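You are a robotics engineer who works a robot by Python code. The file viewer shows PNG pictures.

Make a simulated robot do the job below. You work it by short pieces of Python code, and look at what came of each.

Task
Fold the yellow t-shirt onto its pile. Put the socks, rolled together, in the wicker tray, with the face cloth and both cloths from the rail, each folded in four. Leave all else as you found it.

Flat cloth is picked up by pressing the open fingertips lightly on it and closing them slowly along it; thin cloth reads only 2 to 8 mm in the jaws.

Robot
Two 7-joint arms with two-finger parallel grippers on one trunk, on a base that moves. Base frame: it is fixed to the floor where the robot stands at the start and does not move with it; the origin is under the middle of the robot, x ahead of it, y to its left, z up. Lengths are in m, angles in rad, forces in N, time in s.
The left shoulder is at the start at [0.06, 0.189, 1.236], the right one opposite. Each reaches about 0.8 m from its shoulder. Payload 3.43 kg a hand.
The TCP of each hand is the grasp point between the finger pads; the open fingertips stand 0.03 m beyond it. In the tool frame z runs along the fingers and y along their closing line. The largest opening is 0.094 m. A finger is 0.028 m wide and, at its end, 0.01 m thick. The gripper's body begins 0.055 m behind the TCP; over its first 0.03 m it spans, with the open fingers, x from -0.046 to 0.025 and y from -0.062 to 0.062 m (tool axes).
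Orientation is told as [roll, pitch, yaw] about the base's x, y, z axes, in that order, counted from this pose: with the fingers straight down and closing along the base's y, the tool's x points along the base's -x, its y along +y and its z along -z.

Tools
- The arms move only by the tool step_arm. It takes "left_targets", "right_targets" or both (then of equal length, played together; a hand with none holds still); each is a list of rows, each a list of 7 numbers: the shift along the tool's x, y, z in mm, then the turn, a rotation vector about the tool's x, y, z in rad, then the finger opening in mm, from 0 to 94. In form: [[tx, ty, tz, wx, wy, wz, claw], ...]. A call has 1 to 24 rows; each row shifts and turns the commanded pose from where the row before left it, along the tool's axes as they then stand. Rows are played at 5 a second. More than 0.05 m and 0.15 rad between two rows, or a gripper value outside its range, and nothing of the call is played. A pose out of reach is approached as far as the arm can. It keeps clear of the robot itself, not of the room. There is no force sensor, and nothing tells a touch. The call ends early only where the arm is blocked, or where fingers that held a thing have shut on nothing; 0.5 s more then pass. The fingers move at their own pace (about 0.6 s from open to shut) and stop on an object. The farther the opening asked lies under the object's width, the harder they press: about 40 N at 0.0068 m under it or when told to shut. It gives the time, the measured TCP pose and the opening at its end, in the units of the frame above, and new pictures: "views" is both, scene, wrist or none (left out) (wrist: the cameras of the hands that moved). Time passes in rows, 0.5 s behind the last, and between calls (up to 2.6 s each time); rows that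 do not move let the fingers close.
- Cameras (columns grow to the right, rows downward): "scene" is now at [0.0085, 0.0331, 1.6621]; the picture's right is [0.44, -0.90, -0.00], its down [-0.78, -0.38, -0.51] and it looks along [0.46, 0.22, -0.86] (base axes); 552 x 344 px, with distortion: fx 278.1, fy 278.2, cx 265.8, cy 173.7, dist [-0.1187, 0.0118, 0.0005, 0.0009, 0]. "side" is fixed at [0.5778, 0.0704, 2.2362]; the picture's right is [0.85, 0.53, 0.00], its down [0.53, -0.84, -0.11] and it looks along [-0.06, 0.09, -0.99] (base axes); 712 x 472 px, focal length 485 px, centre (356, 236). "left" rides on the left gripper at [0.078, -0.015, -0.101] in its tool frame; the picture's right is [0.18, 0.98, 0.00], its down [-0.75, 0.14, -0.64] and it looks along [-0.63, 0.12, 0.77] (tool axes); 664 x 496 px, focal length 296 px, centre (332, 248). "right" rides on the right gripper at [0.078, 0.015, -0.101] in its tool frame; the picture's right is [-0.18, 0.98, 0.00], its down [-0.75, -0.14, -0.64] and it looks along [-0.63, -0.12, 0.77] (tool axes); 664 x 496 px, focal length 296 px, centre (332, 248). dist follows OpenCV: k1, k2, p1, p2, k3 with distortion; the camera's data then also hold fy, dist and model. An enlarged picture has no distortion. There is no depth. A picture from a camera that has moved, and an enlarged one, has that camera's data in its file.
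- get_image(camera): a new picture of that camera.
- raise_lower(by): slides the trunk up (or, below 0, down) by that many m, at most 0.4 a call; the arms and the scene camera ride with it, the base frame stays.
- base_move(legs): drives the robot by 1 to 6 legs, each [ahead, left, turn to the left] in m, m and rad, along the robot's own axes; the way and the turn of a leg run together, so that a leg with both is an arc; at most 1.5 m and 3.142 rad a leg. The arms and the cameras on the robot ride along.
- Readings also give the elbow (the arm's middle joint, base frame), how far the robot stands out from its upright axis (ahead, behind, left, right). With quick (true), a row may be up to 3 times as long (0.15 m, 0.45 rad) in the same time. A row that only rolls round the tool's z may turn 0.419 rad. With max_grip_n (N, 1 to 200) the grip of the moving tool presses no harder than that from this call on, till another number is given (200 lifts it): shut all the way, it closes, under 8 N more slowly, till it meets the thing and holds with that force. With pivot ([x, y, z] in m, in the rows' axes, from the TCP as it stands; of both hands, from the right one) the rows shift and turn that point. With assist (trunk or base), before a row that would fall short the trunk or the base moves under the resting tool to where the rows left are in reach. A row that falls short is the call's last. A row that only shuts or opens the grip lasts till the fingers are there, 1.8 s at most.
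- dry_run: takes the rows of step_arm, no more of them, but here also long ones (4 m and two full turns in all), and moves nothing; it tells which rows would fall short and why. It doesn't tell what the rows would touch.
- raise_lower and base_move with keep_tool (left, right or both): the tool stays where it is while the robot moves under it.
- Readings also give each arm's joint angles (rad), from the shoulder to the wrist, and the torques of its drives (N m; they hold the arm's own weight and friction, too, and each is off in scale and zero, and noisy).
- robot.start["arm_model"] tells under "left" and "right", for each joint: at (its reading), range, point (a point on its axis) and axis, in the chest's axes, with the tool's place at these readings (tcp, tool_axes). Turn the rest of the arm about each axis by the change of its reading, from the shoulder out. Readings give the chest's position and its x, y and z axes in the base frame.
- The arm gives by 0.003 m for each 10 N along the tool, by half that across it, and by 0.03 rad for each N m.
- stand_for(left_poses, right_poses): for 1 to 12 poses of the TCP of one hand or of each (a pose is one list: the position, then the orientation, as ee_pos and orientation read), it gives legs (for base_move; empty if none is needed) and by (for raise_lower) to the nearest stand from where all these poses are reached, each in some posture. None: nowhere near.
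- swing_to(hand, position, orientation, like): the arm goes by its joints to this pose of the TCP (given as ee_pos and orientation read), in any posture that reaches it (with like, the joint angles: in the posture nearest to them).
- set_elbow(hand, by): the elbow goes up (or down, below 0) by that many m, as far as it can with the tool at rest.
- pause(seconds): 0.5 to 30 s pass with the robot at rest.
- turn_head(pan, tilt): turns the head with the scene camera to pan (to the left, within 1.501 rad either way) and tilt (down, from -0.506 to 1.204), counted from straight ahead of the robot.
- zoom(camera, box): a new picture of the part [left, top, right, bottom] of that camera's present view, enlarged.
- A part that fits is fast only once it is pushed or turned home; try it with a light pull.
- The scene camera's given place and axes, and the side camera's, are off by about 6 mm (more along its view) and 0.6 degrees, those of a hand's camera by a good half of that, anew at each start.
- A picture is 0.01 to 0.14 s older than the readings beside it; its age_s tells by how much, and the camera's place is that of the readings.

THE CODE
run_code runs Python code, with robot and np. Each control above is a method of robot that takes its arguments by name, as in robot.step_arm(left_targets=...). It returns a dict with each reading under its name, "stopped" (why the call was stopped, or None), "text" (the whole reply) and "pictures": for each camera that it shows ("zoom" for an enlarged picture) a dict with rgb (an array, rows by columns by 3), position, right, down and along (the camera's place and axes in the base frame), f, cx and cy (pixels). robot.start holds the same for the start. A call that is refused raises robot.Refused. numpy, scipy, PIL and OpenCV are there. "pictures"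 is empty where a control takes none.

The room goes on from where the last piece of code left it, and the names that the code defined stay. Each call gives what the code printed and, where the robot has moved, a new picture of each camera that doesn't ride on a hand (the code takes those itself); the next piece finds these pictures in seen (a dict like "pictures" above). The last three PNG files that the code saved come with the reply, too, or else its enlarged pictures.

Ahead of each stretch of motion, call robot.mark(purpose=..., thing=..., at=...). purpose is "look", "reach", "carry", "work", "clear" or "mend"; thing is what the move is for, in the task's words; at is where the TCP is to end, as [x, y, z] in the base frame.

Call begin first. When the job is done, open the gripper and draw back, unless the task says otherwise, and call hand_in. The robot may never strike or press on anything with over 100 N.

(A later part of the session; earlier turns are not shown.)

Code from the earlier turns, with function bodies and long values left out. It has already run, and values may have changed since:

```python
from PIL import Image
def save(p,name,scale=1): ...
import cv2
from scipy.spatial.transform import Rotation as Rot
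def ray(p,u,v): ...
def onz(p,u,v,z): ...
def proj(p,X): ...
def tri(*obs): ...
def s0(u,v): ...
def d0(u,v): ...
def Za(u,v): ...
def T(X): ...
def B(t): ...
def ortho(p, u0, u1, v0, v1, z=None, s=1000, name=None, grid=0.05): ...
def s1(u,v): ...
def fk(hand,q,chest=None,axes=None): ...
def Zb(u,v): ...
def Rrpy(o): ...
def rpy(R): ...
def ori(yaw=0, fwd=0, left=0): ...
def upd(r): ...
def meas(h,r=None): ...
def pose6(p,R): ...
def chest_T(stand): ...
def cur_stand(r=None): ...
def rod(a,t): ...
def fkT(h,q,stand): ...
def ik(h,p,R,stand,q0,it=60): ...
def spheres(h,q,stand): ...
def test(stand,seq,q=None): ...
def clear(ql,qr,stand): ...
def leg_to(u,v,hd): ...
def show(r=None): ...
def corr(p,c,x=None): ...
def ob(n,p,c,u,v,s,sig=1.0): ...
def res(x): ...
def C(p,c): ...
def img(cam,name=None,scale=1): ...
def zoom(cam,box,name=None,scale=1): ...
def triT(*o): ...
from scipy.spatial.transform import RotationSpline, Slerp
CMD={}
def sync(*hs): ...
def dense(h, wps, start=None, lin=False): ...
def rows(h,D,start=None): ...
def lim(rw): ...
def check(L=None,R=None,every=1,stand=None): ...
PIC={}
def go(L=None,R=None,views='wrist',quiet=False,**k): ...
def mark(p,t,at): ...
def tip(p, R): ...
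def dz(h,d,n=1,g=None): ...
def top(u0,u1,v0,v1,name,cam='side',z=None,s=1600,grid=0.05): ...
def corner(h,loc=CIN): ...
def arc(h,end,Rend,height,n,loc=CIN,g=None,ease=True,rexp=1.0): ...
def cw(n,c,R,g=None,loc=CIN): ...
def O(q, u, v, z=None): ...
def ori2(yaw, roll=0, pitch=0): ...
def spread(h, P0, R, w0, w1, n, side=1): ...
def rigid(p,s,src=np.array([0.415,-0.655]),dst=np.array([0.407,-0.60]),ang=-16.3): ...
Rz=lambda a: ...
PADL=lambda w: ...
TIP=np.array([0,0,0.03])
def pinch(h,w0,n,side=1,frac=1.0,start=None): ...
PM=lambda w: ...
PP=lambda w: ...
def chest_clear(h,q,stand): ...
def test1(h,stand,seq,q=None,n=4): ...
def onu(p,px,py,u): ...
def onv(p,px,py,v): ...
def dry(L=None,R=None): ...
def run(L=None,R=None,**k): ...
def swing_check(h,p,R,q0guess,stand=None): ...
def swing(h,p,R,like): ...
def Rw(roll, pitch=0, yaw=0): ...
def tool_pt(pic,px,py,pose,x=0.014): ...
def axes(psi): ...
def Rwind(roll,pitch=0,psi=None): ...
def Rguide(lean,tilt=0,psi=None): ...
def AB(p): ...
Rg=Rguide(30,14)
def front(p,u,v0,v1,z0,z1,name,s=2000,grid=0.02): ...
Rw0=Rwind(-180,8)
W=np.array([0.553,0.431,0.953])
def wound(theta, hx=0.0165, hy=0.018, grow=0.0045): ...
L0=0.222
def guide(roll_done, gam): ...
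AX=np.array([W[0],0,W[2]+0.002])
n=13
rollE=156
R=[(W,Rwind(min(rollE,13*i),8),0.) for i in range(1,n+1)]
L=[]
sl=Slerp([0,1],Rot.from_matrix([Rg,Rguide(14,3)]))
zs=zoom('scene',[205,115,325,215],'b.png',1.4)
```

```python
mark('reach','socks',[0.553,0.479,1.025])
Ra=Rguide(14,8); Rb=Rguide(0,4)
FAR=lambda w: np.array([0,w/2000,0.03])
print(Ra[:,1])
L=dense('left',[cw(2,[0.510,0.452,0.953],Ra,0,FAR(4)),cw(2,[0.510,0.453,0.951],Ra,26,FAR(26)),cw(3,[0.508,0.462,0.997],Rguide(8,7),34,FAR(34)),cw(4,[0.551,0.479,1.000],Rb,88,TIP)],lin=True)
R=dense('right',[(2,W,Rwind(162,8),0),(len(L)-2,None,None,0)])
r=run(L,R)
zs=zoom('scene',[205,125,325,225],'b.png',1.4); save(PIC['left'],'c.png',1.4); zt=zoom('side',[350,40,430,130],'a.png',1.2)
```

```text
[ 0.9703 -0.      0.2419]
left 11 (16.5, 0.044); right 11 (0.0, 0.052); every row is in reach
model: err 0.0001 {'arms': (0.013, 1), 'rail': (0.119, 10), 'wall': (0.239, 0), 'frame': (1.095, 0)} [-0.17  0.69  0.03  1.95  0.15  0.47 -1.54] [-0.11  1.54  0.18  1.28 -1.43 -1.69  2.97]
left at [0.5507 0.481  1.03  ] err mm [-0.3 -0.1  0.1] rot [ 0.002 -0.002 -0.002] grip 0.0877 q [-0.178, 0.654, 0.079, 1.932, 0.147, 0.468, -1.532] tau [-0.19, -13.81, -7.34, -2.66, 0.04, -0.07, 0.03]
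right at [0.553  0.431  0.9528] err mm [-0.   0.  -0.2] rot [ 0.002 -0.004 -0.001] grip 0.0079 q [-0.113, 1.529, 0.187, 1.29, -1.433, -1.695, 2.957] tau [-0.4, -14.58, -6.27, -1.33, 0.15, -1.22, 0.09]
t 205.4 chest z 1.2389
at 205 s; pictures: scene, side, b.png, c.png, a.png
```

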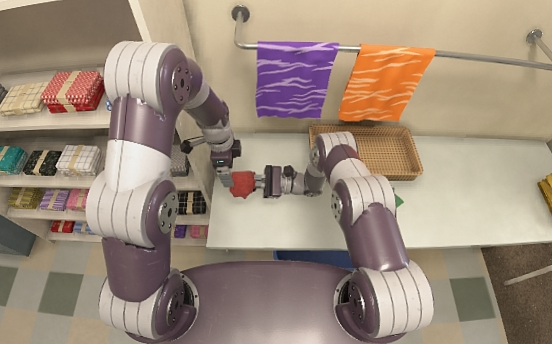

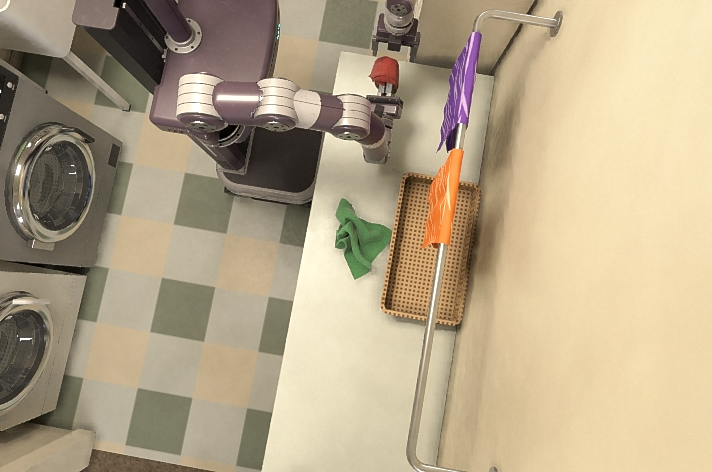

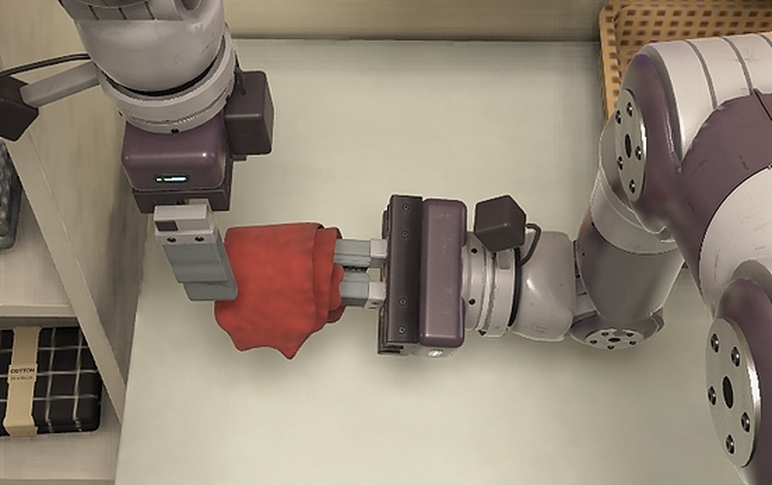

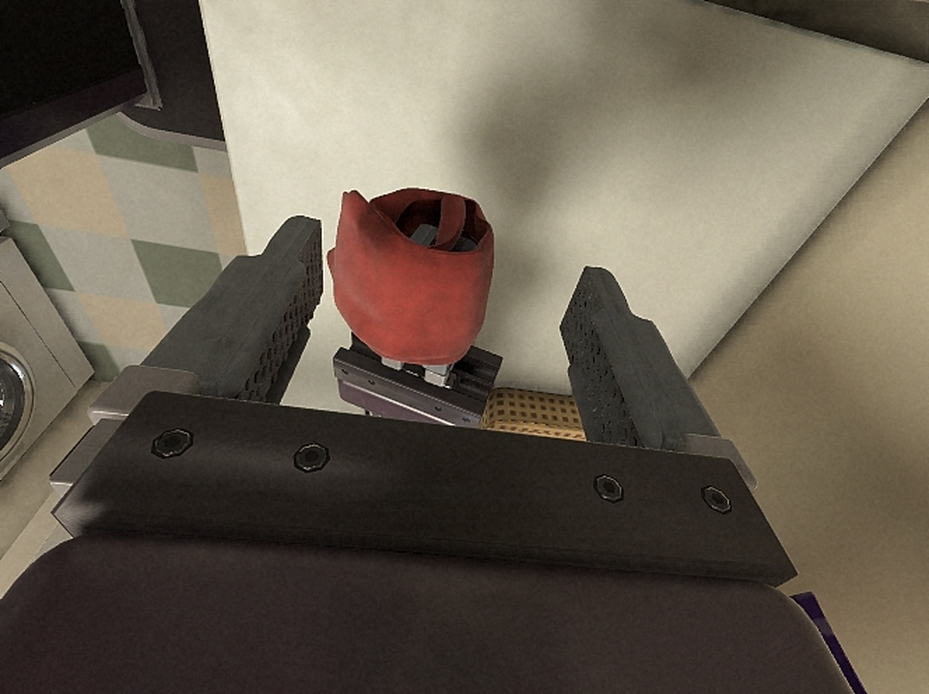

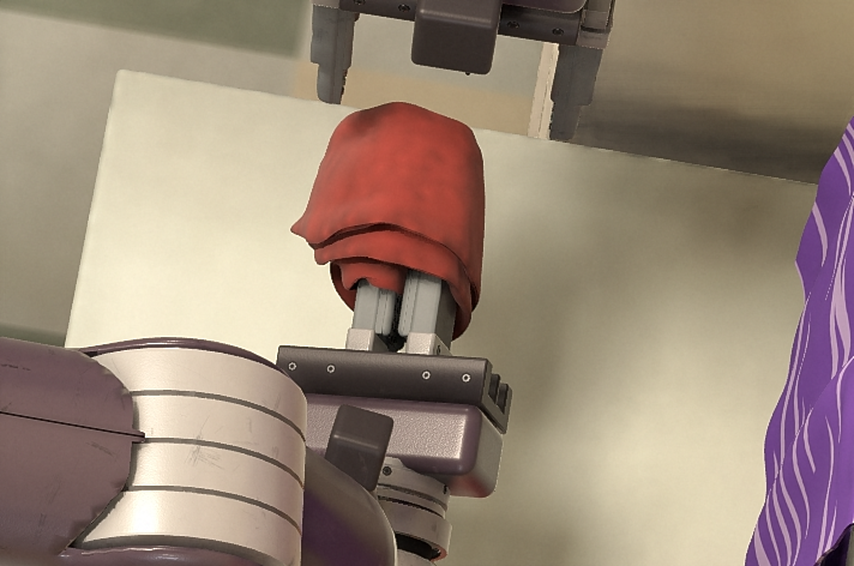

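```python
zl=zoom('left',[220,110,380,270],'a.png',1.5)
pl=PIC['left']
for z in (0.975,0.98,0.985): print(z,'top rim',onz(pl,432/1.4,253/1.4,z).round(4))
print('toe tip1',triT((pl,349/1.4,191/1.4),(zs,243/1.4,351/1.4)))
print('toe tip2',triT((pl,329/1.4,255/1.4),(zs,290/1.4,358/1.4),(zt,291/1.2,230/1.2)))
print('top rim',triT((pl,432/1.4,253/1.4),(zt,400/1.2,103/1.2)))
for v in (0.47,0.48): print(v,'far',onv(pl,494/1.4,240/1.4,v).round(4),'bottom',onv(pl,420/1.4,188/1.4,v).round(4))
print('right tip',corner('right',TIP))
front(zs,0.553,0.36,0.52,0.90,1.06,'b.png',s=4000)
```

```text
0.975 top rim [0.3262 0.6408 0.975 ]
0.98 top rim [0.325  0.6436 0.98  ]
0.985 top rim [0.3238 0.6464 0.985 ]
toe tip1 (array([0.5002, 0.4683, 0.9291]), [0.0028, 0.0028])
toe tip2 (array([0.4918, 0.4357, 0.9358]), [0.0029, 0.0021, 0.0018])
top rim (array([0.5368, 0.4769, 0.9822]), [0.005, 0.005])
0.47 far [0.5697 0.47   0.9505] bottom [0.5313 0.47   0.9093]
0.48 far [0.5666 0.48   0.9689] bottom [0.5322 0.48   0.9321]
right tip [0.553  0.4607 0.957 ]
at 205 s; pictures: a.png, b.png
```

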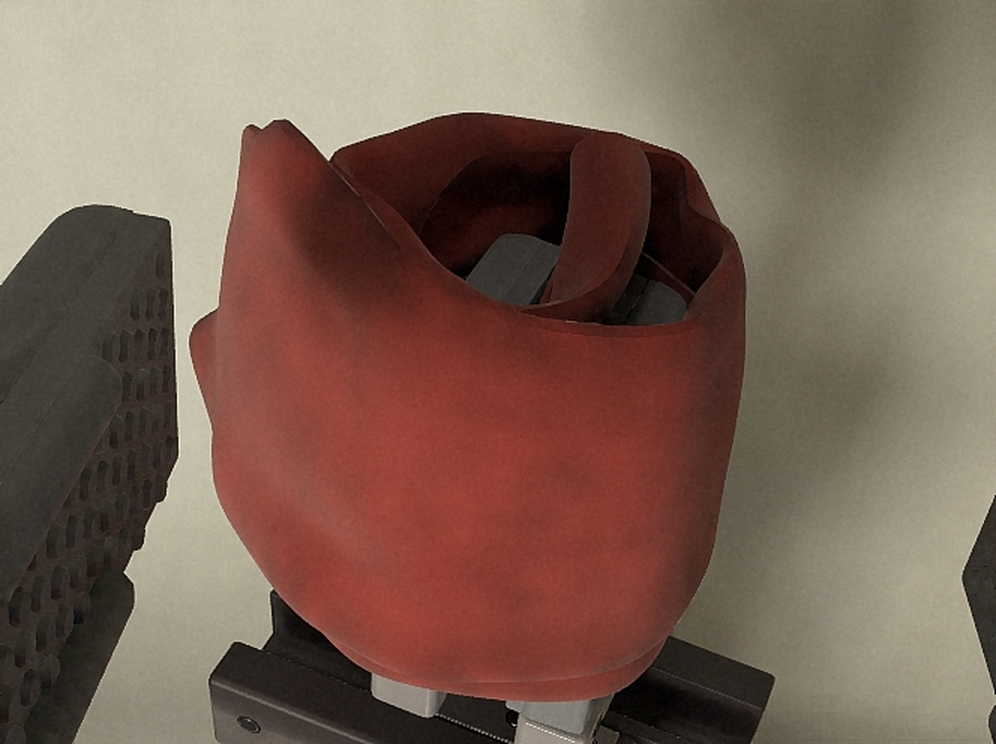

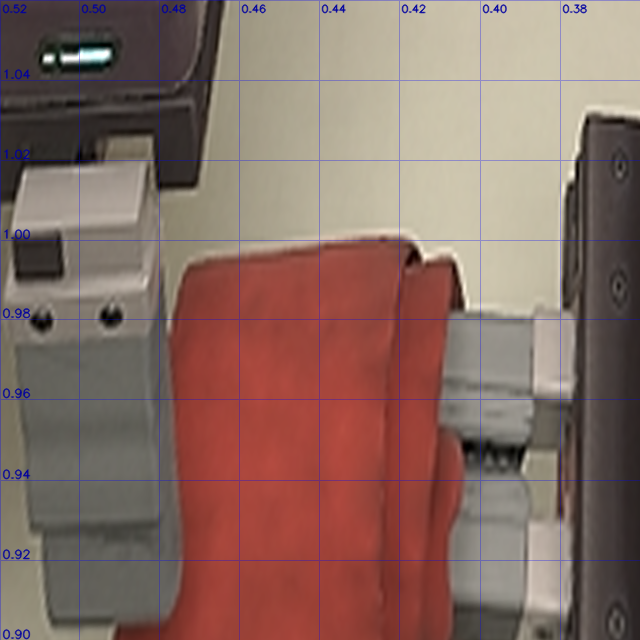

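```python
pR,RR=meas('right')
im=np.ascontiguousarray(zl['rgb']).copy()
for x in (-0.014,0.014):
    for y in (-0.014,-0.004,0.004,0.014):
        a=proj(zl,np.array([B(pR+RR@[x,y,0.03])]))[0]; cv2.circle(im,(int(a[0]),int(a[1])),3,(0,255,0),-1)
Image.fromarray(im).resize((996,744)).save('a.png')
```

```text
at 205 s; pictures: a.png
```

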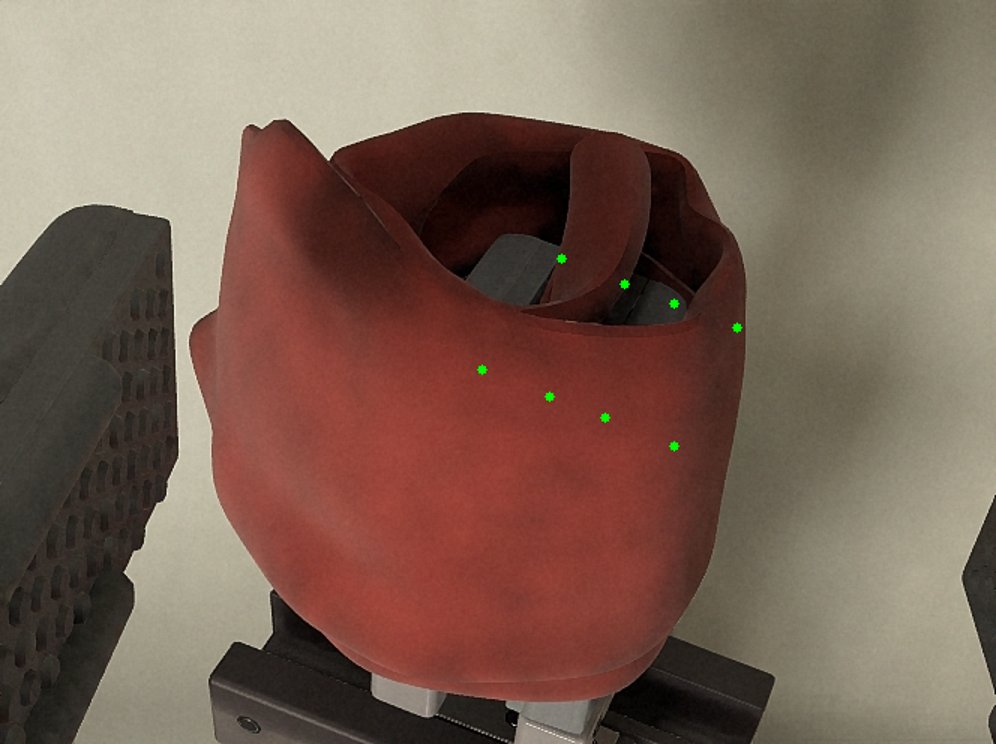

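```python
mark('reach','socks',[0.543,0.471,0.965])
L=dense('left',[cw(2,[0.540,0.470,0.985],Rb,94,TIP),cw(3,[0.538,0.469,0.936],Rb,94,TIP),cw(4,[0.543,0.469,0.936],Rb,40,TIP)],lin=True)
R=dense('right',[(4,None,None,0),(1,None,None,13),(4,None,None,13)])
R=[(p,R_,0. if i<4 else 13.) for i,(p,R_,g) in enumerate(R)]
r=run(L,R)
save(PIC['left'],'c.png',1.4); zs=zoom('scene',[205,125,325,225],'b.png',1.4); zt=zoom('side',[350,40,430,130],'a.png',1.2)
```

```text
left 9 (16.4, 0.0); right 9 (0.0, 0.0); every row is in reach
model: err 0.0 {'arms': (-0.011, 8), 'rail': (0.127, 0), 'wall': (0.239, 0), 'frame': (1.095, 0)} [-0.2   0.8   0.14  1.88  0.23  0.31 -1.59] [-0.11  1.54  0.18  1.28 -1.43 -1.69  2.97]
left at [0.5431 0.4702 0.9661] err mm [ 0.1 -0.8  0.2] rot [ 0.004  0.004 -0.002] grip 0.0758 q [-0.209, 0.784, 0.154, 1.881, 0.208, 0.316, -1.567] tau [0.09, -13.61, -7.7, -2.68, -0.04, 0.08, 0.04]
right at [0.553  0.4309 0.953 ] err mm [ 0.  -0.1  0. ] rot [ 0.002 -0.004 -0.001] grip 0.013 q [-0.113, 1.529, 0.187, 1.292, -1.433, -1.695, 2.957] tau [-0.35, -14.36, -6.4, -1.45, 0.13, -1.2, 0.03]
t 207.6 chest z 1.2389
at 208 s; pictures: scene, side, c.png, b.png, a.png
```

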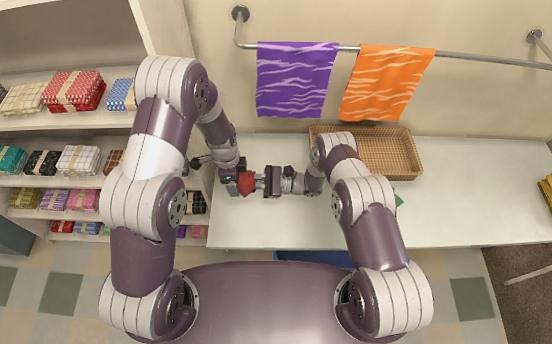

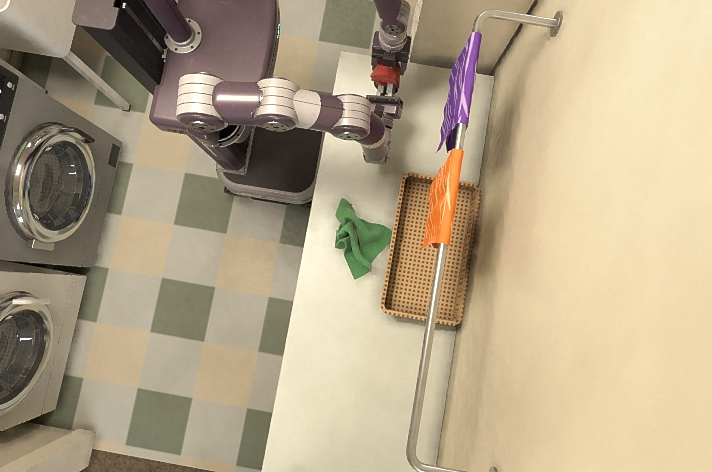

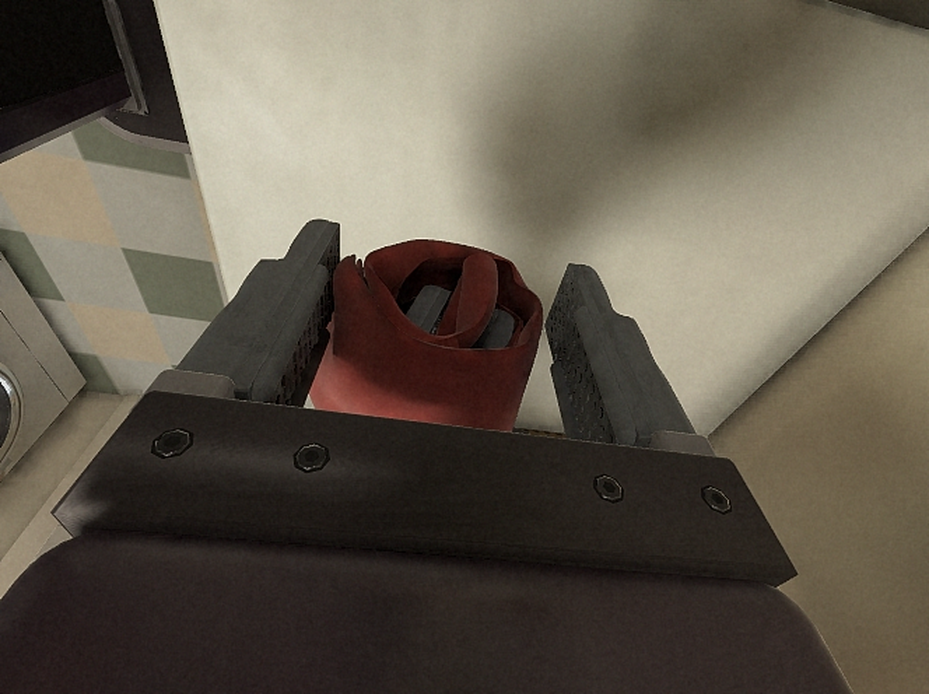

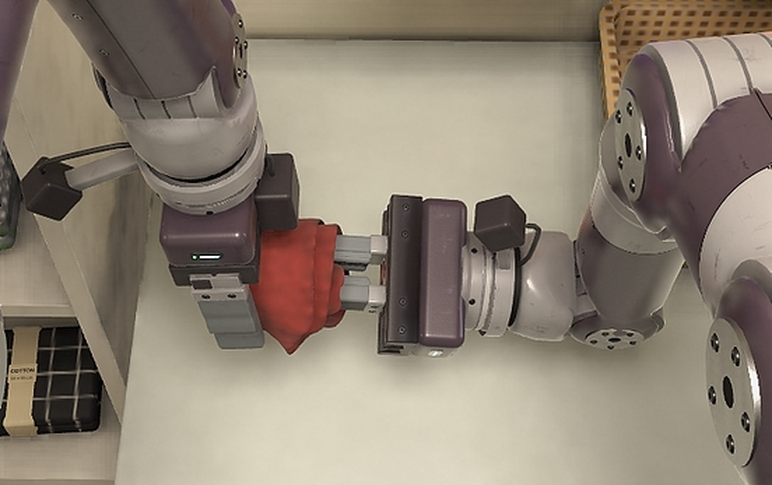

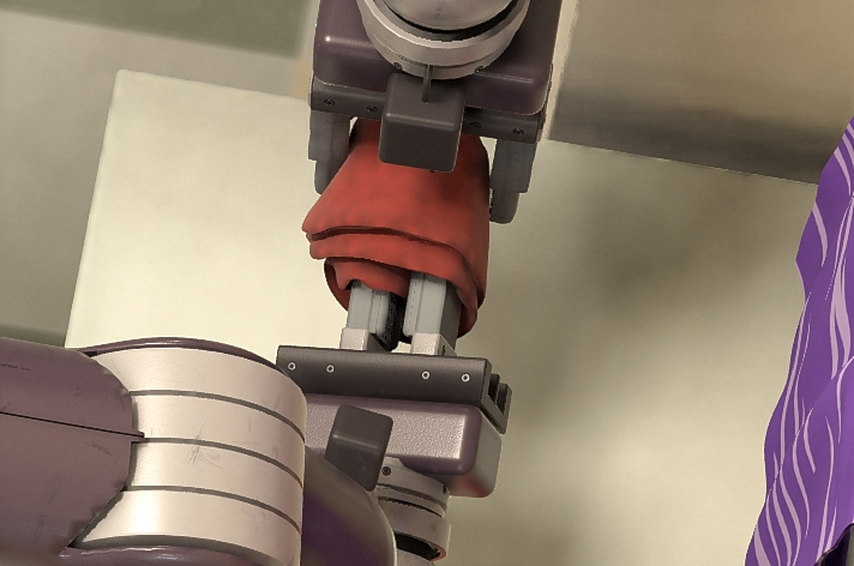

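```python
r=go([(CMD['left'][0],CMD['left'][1],0.)],None,max_grip_n=4)
save(PIC['left'],'c.png',1.4); zs=zoom('scene',[205,125,325,225],'b.png',1.4)
```

```text
left at [0.543  0.4702 0.9659] err mm [-0.  -0.9 -0. ] rot [ 0.005 -0.002 -0.002] grip 0.0559 q [-0.209, 0.782, 0.157, 1.883, 0.209, 0.309, -1.567] tau [-0.27, -14.03, -6.73, -1.28, -0.03, 0.51, 0.01]
t 209.1 chest z 1.2389
at 209 s; pictures: scene, side, c.png, b.png
```

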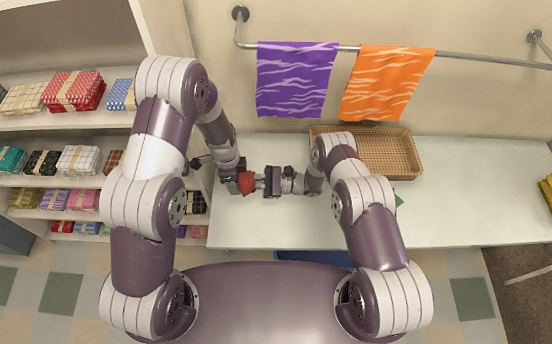

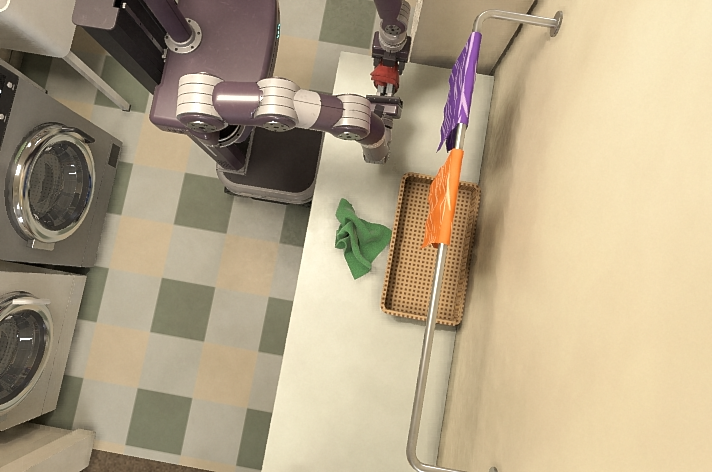

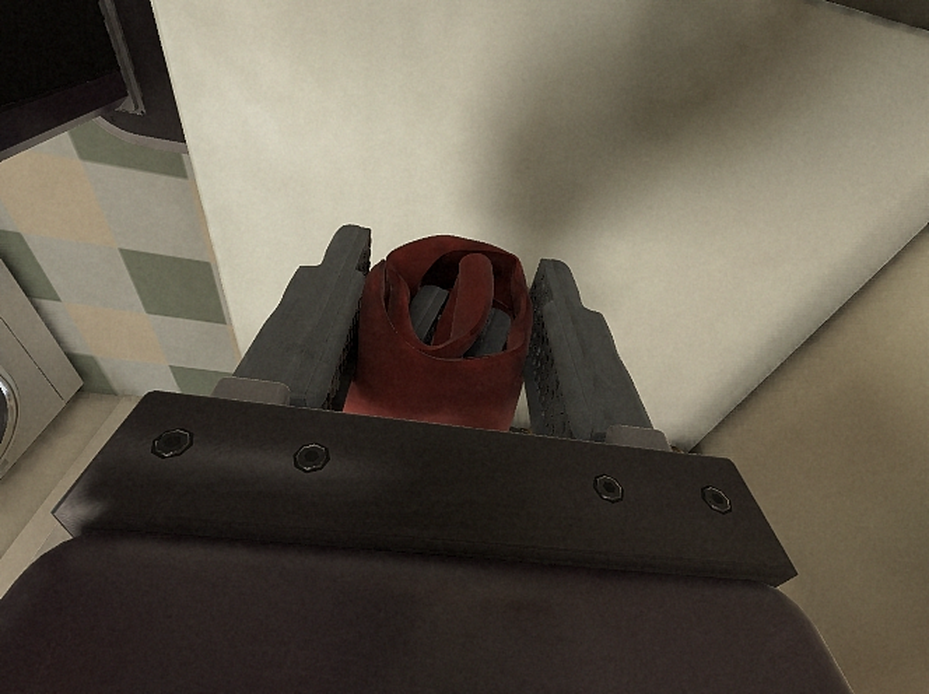

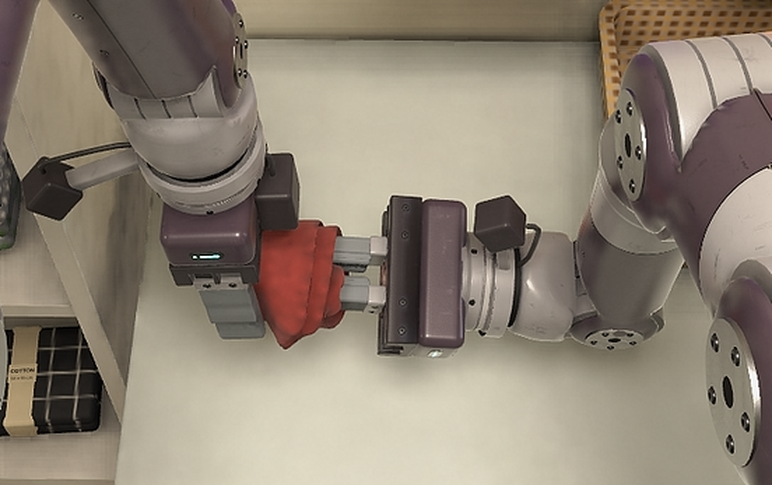

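```python
mark('clear','socks',W-0.08*Rw0[:,2])
Rr=CMD['right'][1]
L=dense('left',[(2,CMD['left'][0]+[0.003,0,0],None,0),(6,None,None,0)])
R=dense('right',[(2,None,None,13),(6,W-0.020*Rr[:,2],None,13)],lin=True)
r=run(L,R)
save(PIC['left'],'c.png',1.4); zs=zoom('scene',[205,125,325,225],'b.png',1.4); zt=zoom('side',[350,40,430,130],'a.png',1.2)
```

```text
left 8 (2.0, 0.0); right 8 (3.3, 0.0); every row is in reach
model: err 0.0 {'arms': (-0.012, 1), 'rail': (0.144, 1), 'wall': (0.239, 0), 'frame': (1.079, 7)} [-0.2   0.8   0.15  1.86  0.22  0.32 -1.58] [-0.06  1.54  0.19  1.28 -1.48 -1.7   2.96]
left at [0.5457 0.4695 0.9659] err mm [-0.3 -1.6 -0. ] rot [ 0.005 -0.    -0.004] grip 0.0335 q [-0.209, 0.789, 0.154, 1.871, 0.202, 0.319, -1.562] tau [0.45, -14.0, -7.75, -2.53, -0.04, -0.05, 0.07]
right at [0.5537 0.4112 0.9503] err mm [0.7 0.  0.1] rot [ 0.002 -0.003 -0.002] grip 0.013 q [-0.061, 1.534, 0.19, 1.285, -1.484, -1.702, 2.955] tau [-0.53, -14.42, -6.28, -1.24, 0.09, -1.21, 0.03]
t 211.5 chest z 1.2389
at 211 s; pictures: scene, side, c.png, b.png, a.png
```

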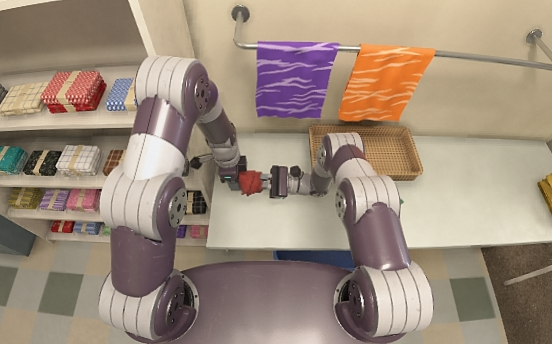

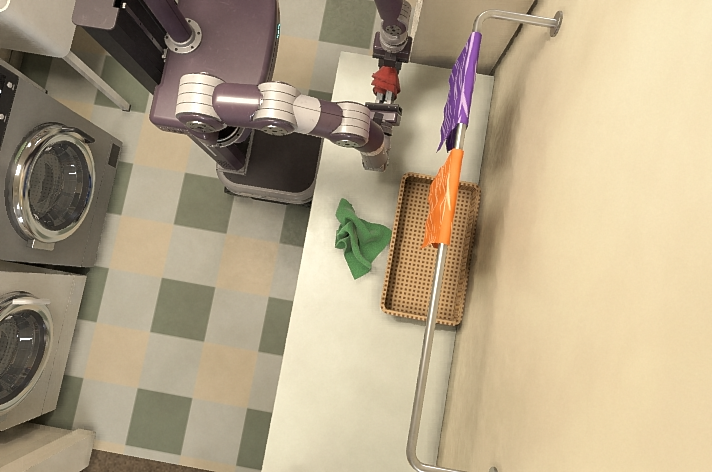

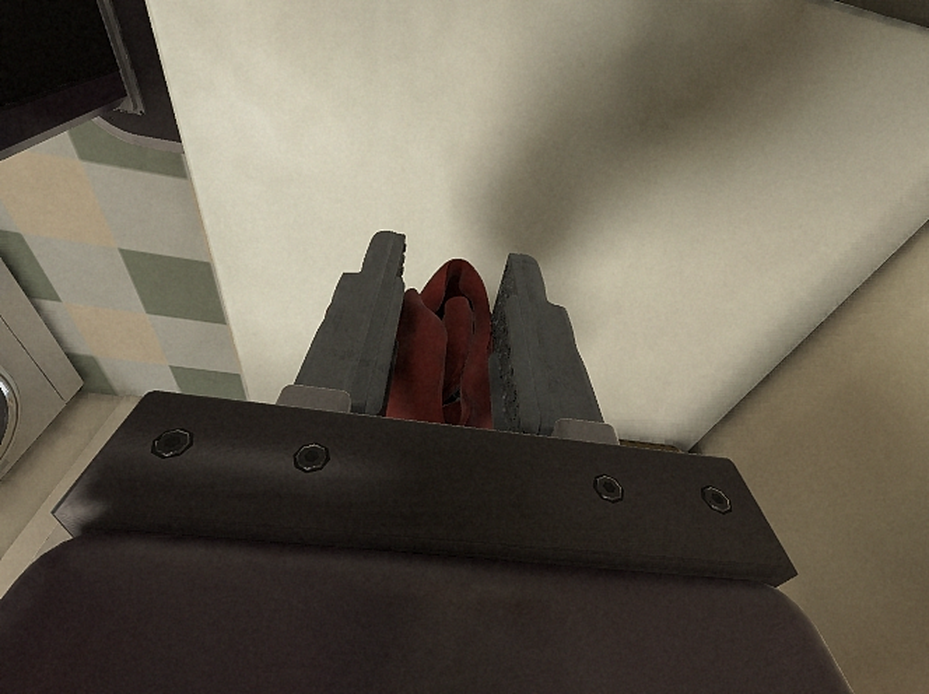

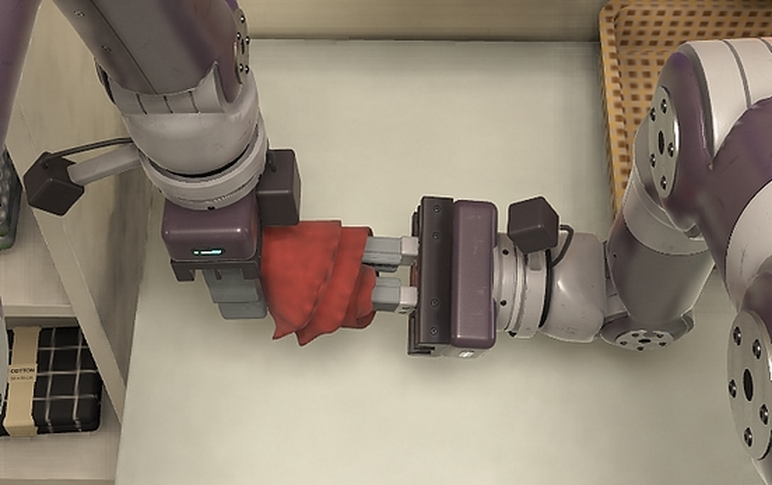

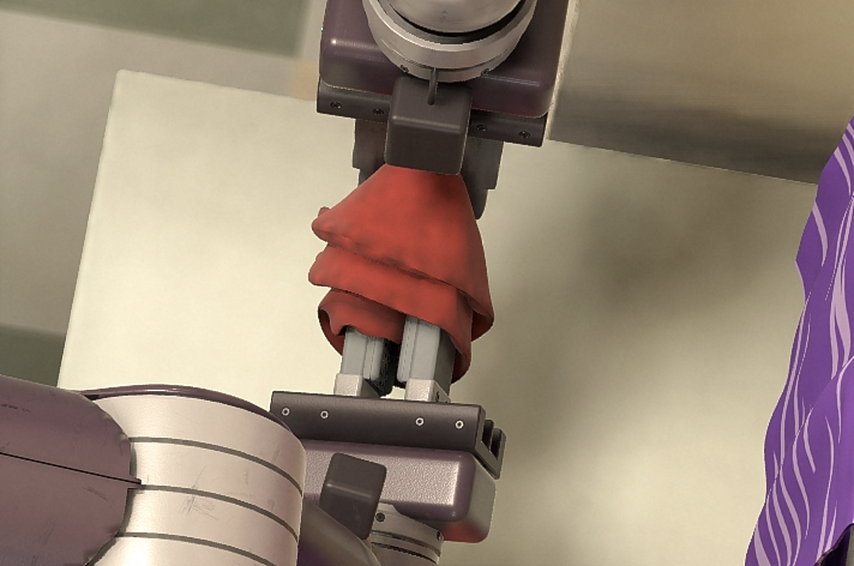

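```python
r=robot.get_image(camera='left'); print({k:v for k,v in r.items() if k in ('left_grip_width','right_grip_width','clock','text')})
zl=zoom('left',[240,150,400,320],'a.png',1.5)
zr=img('right','b.png',1.4)
zs=zoom('scene',[225,160,285,210],'c.png',1.6)
```

```text
{'text': 'taken'}
at 211 s; pictures: a.png, b.png, c.png
```

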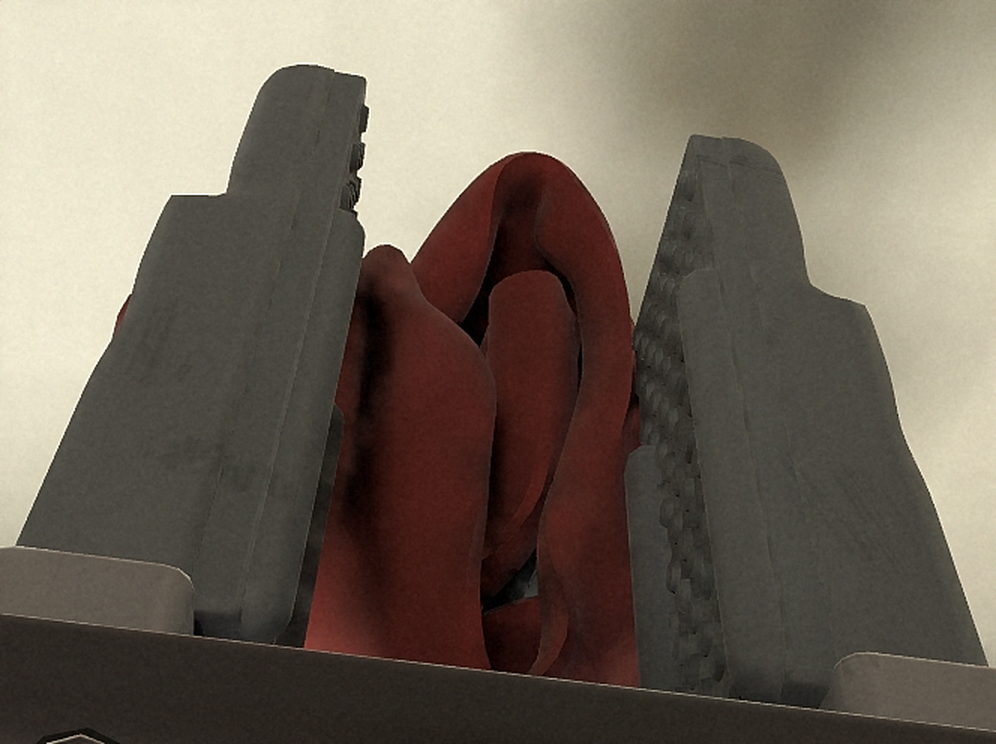

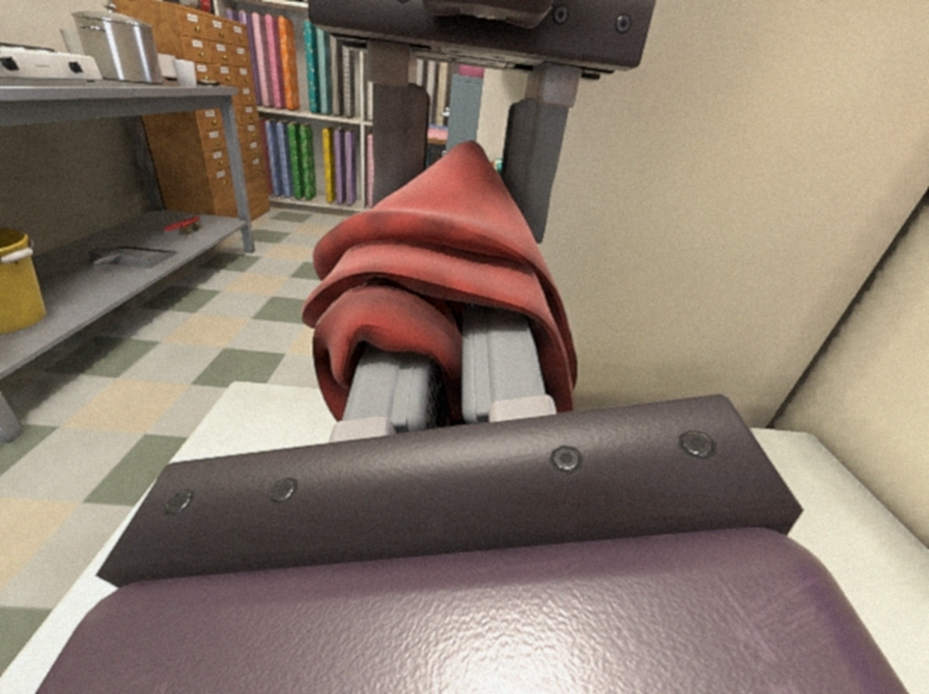

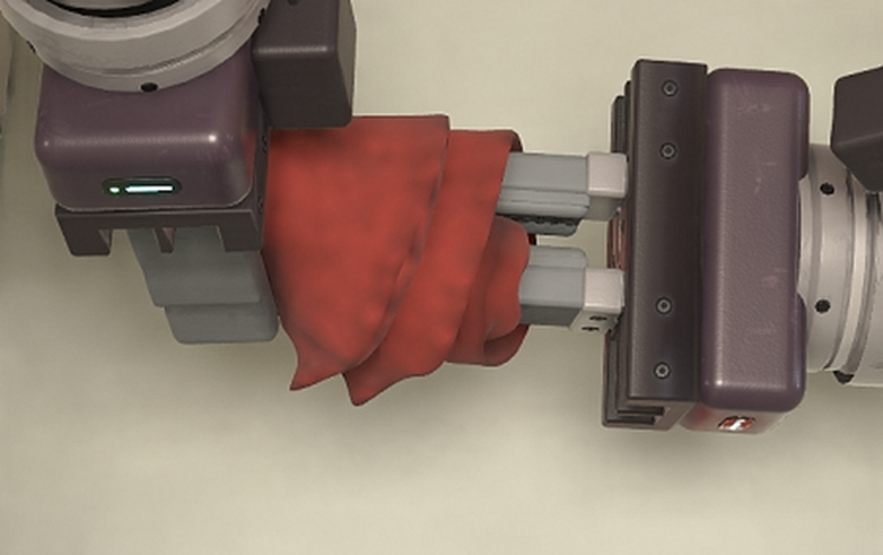

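```python
def zT(p,px,py,z): return T(onz(p,px,py,z)).round(4)
for z in (0.915,0.925,0.935): print('bottom loop',zT(zl,530/1.5,155/1.5,z))
for z in (0.93,0.94,0.95): print('inner loop',zT(zl,530/1.5,272/1.5,z))
for z in (0.95,0.96,0.97): print('far wall mid',zT(zl,575/1.5,430/1.5,z),' outer near',zT(zl,494/1.5,400/1.5,z))
for z in (0.96,0.965,0.97): print('right finger tip',zT(zl,525/1.5,580/1.5,z))
print('top apex',triT((zr,472/1.4,141/1.4),(zl,510/1.5,700/1.5)))
print(corner('right',TIP),corner('left',TIP))
```

```text
bottom loop [0.548  0.4632 0.915 ]
bottom loop [0.5472 0.4693 0.925 ]
bottom loop [0.5464 0.4755 0.935 ]
inner loop [0.5497 0.4558 0.93  ]
inner loop [0.5486 0.4632 0.94  ]
inner loop [0.5476 0.4706 0.95  ]
far wall mid [0.5568 0.4487 0.95  ]  outer near [0.5466 0.4517 0.95  ]
far wall mid [0.5549 0.4582 0.96  ]  outer near [0.5457 0.4608 0.96  ]
far wall mid [0.553  0.4676 0.97  ]  outer near [0.5447 0.47   0.97  ]
right finger tip [0.5539 0.4322 0.96  ]
right finger tip [0.553  0.4382 0.965 ]
right finger tip [0.5521 0.4442 0.97  ]
top apex (array([0.5509, 0.4625, 0.9989]), [0.0025, 0.0025])
[0.5538 0.4409 0.9545] [0.5457 0.4676 0.936 ]
at 211 s; pictures: none, as the robot has not moved
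```

```python
mark('mend','socks',W-0.012*Rr[:,2])
p1=W-0.012*Rr[:,2]
R=dense('right',[(3,p1,None,13)],lin=True)+[(p1,Rr,24.),(p1,Rr,19.)]
r=go(None,R,max_grip_n=200)
zr=img('right','b.png',1.2)
r=go([(CMD['left'][0],CMD['left'][1],0.)]*3,None,max_grip_n=25)
zl=zoom('left',[240,150,400,320],'a.png',1.3)
zr=img('right','b.png',1.2)
zs=zoom('scene',[225,160,285,210],'c.png',1.6)
```

```text
right at [0.554  0.4172 0.9506] err mm [ 1.  -1.9 -0.7] rot [-0.006 -0.006 -0.001] grip 0.0193 q [-0.077, 1.529, 0.19, 1.288, -1.471, -1.691, 2.953] tau [-4.22, -13.83, -5.89, -0.9, -0.34, -1.26, 0.05]
t 213.6 chest z 1.2389
left at [0.5443 0.4718 0.9653] err mm [-1.7  0.7 -0.6] rot [ 0.007  0.004 -0.008] grip 0.0074 q [-0.206, 0.789, 0.155, 1.873, 0.195, 0.321, -1.562] tau [-2.71, -15.04, -8.91, -4.52, 0.69, -0.62, 0.12]
t 214.3 chest z 1.2389
at 214 s; pictures: scene, side, a.png, b.png, c.png
```

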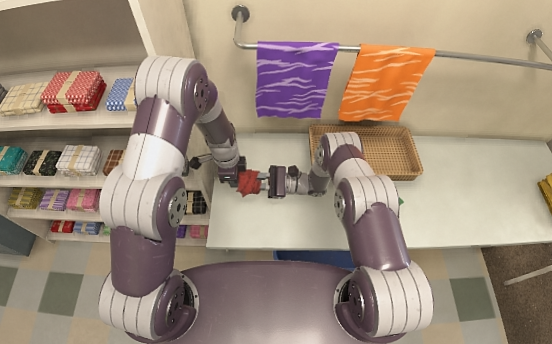

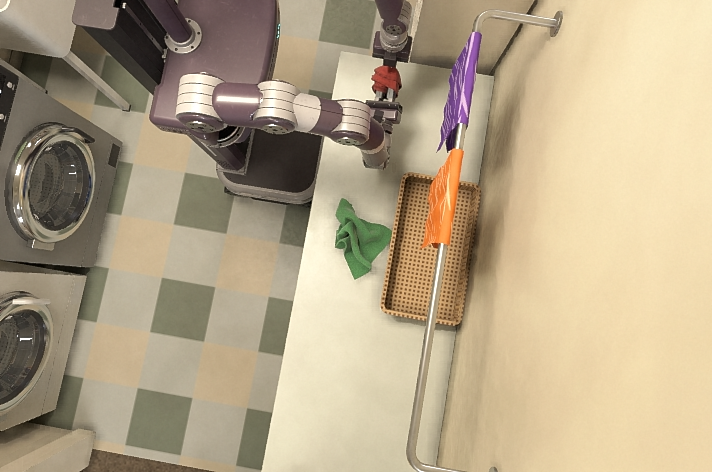

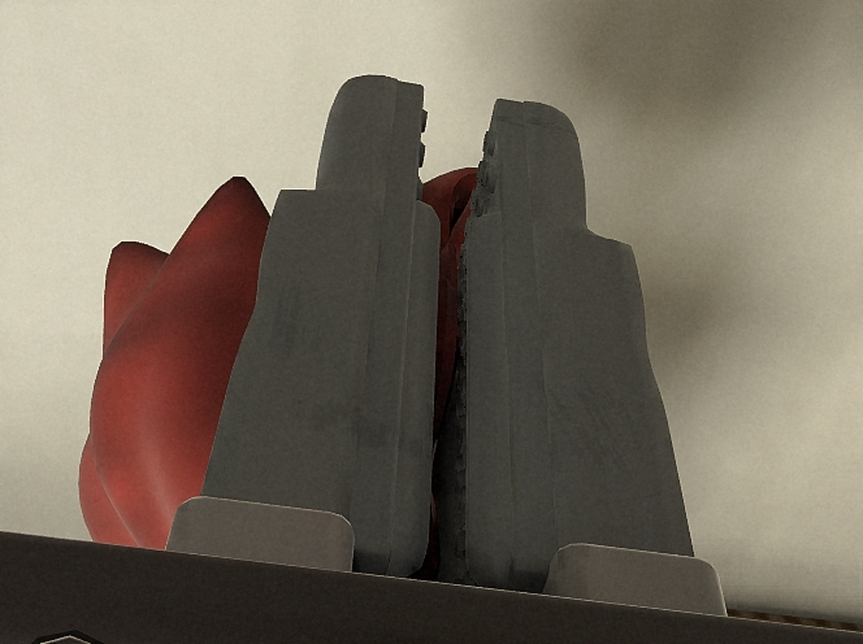

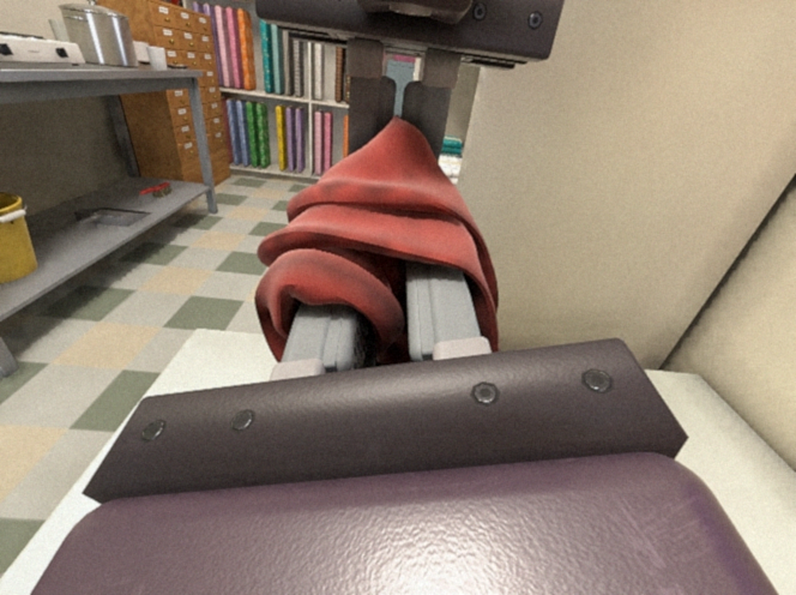

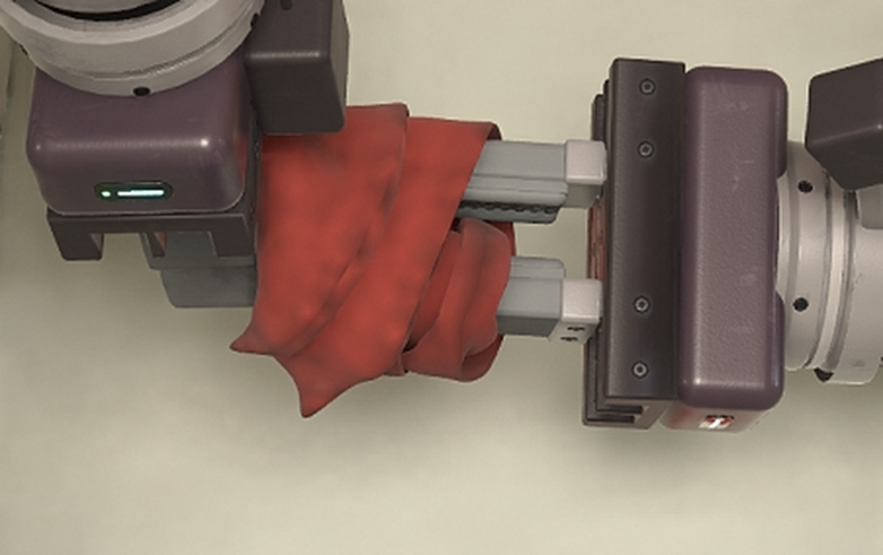

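```python
mark('clear','socks',W-0.08*Rw0[:,2])
R=dense('right',[(6,W-0.030*Rr[:,2],None,19)],lin=True)
r=run(None,R)
print(r['left_grip_width'],r['left_joint torques'])
zl=zoom('left',[240,150,400,320],'a.png',1.3)
save(PIC['right'],'b.png',1.2)
zs=zoom('scene',[225,160,285,210],'c.png',1.6)
```

```text
right 6 (3.0, 0.0); every row is in reach
model: err 0.0 {'arms': (0.004, 0), 'rail': (0.146, 0), 'wall': (0.239, 0), 'frame': (1.071, 5)} [-0.21  0.79  0.16  1.87  0.2   0.32 -1.56] [-0.04  1.55  0.19  1.28 -1.51 -1.7   2.96]
right at [0.5534 0.4012 0.9491] err mm [ 0.4 -0.1  0.3] rot [-0.005 -0.003 -0.003] grip 0.0194 q [-0.035, 1.532, 0.194, 1.286, -1.511, -1.698, 2.953] tau [-0.38, -14.38, -6.21, -1.26, 0.16, -1.18, 0.03]
t 216.1 chest z 1.2389
0.0074 [0.26, -14.38, -7.66, -2.23, -0.09, 0.08, 0.05]
at 216 s; pictures: scene, side, a.png, b.png, c.png
```

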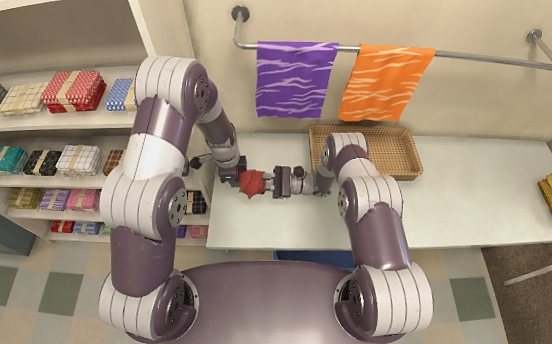

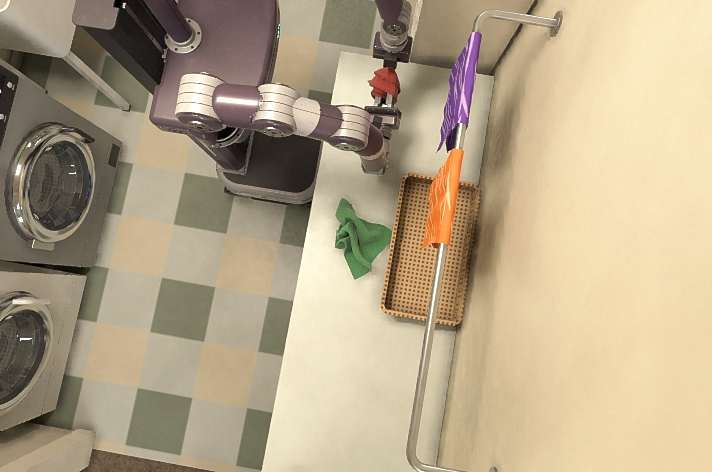

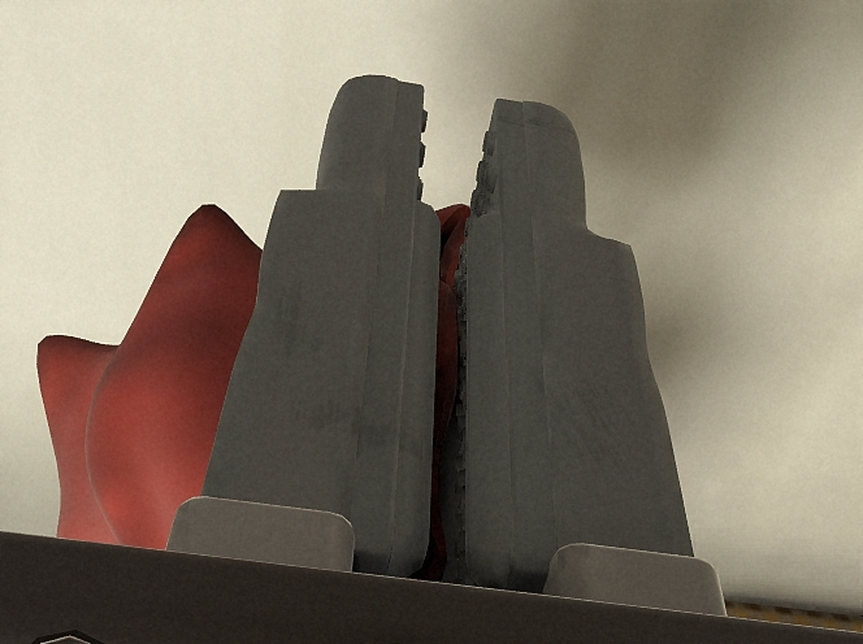

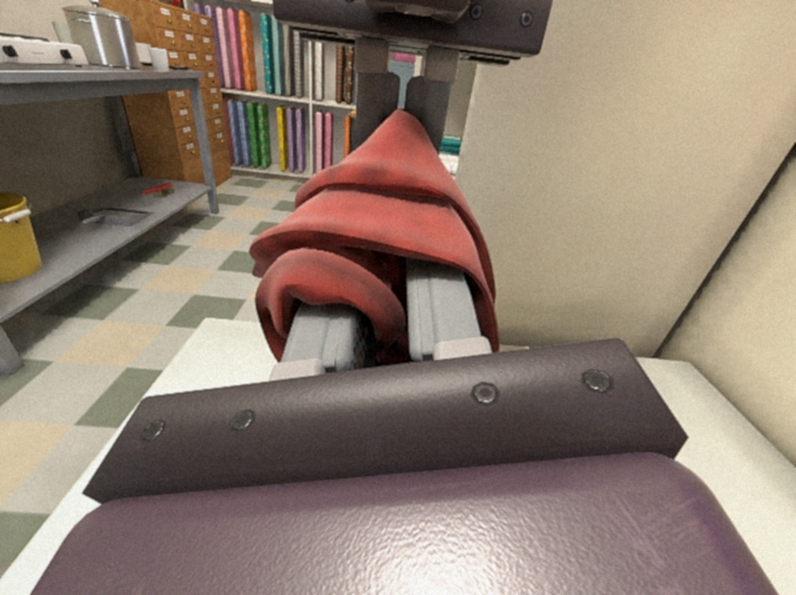

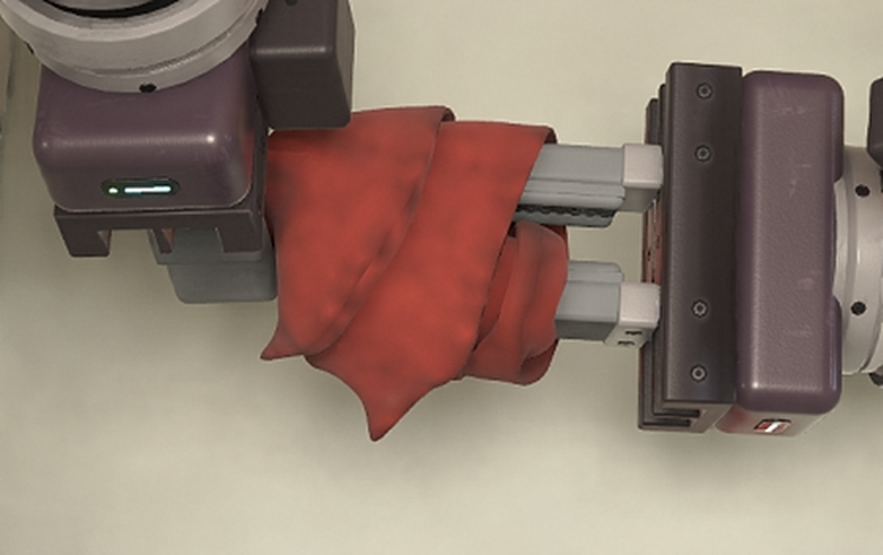

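```python
mark('mend','socks',[0.553,0.405,0.865])
pl0=CMD['left'][0].copy()
L=dense('left',[(3,pl0,None,0),(2,pl0+[0,0.004,0],None,40),(3,pl0+[0,0.045,0.012],None,60),(8,[0.53,0.545,1.0],Rguide(8,6),80)],lin=True)
L=[(p,R_,0. if i<3 else g) for i,(p,R_,g) in enumerate(L)]
R=dense('right',[(3,W-0.016*Rr[:,2],None,19),(4,None,None,19),cw(5,[0.553,0.435,0.885],Rwind(157,-12),19,TIP),cw(4,[0.553,0.43,0.848],Rwind(152,-36),19,TIP)],lin=True)
r=run(L,R)
save(PIC['right'],'b.png',1.2); save(PIC['left'],'a.png',1.2)
zs=zoom('scene',[220,160,300,225],'c.png',1.6)
```

```text
left 16 (14.2, 0.018); right 16 (12.1, 0.107); every row is in reach
model: err 0.0001 {'arms': (0.004, 2), 'rail': (0.141, 7), 'wall': (0.239, 0), 'frame': (1.075, 0)} [ 0.01  0.52  0.35  1.99  0.65  0.18 -2.24] [-0.14  1.32  0.23  1.46 -1.52 -0.93  2.82]
left at [0.5303 0.544  1.    ] err mm [ 0.3 -1.   0. ] rot [ 0.004  0.    -0.001] grip 0.0803 q [0.007, 0.51, 0.361, 1.988, 0.63, 0.175, -2.208] tau [-0.35, -12.14, -7.47, -2.53, 0.0, -0.12, 0.07]
right at [0.5534 0.4054 0.8657] err mm [ 0.4 -0.3  0.1] rot [-0.002 -0.001 -0.001] grip 0.0185 q [-0.143, 1.304, 0.237, 1.466, -1.518, -0.927, 2.817] tau [-0.44, -14.96, -6.66, -1.28, 0.08, -0.98, 0.05]
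t 220.0 chest z 1.2389
at 220 s; pictures: scene, side, b.png, a.png, c.png
```

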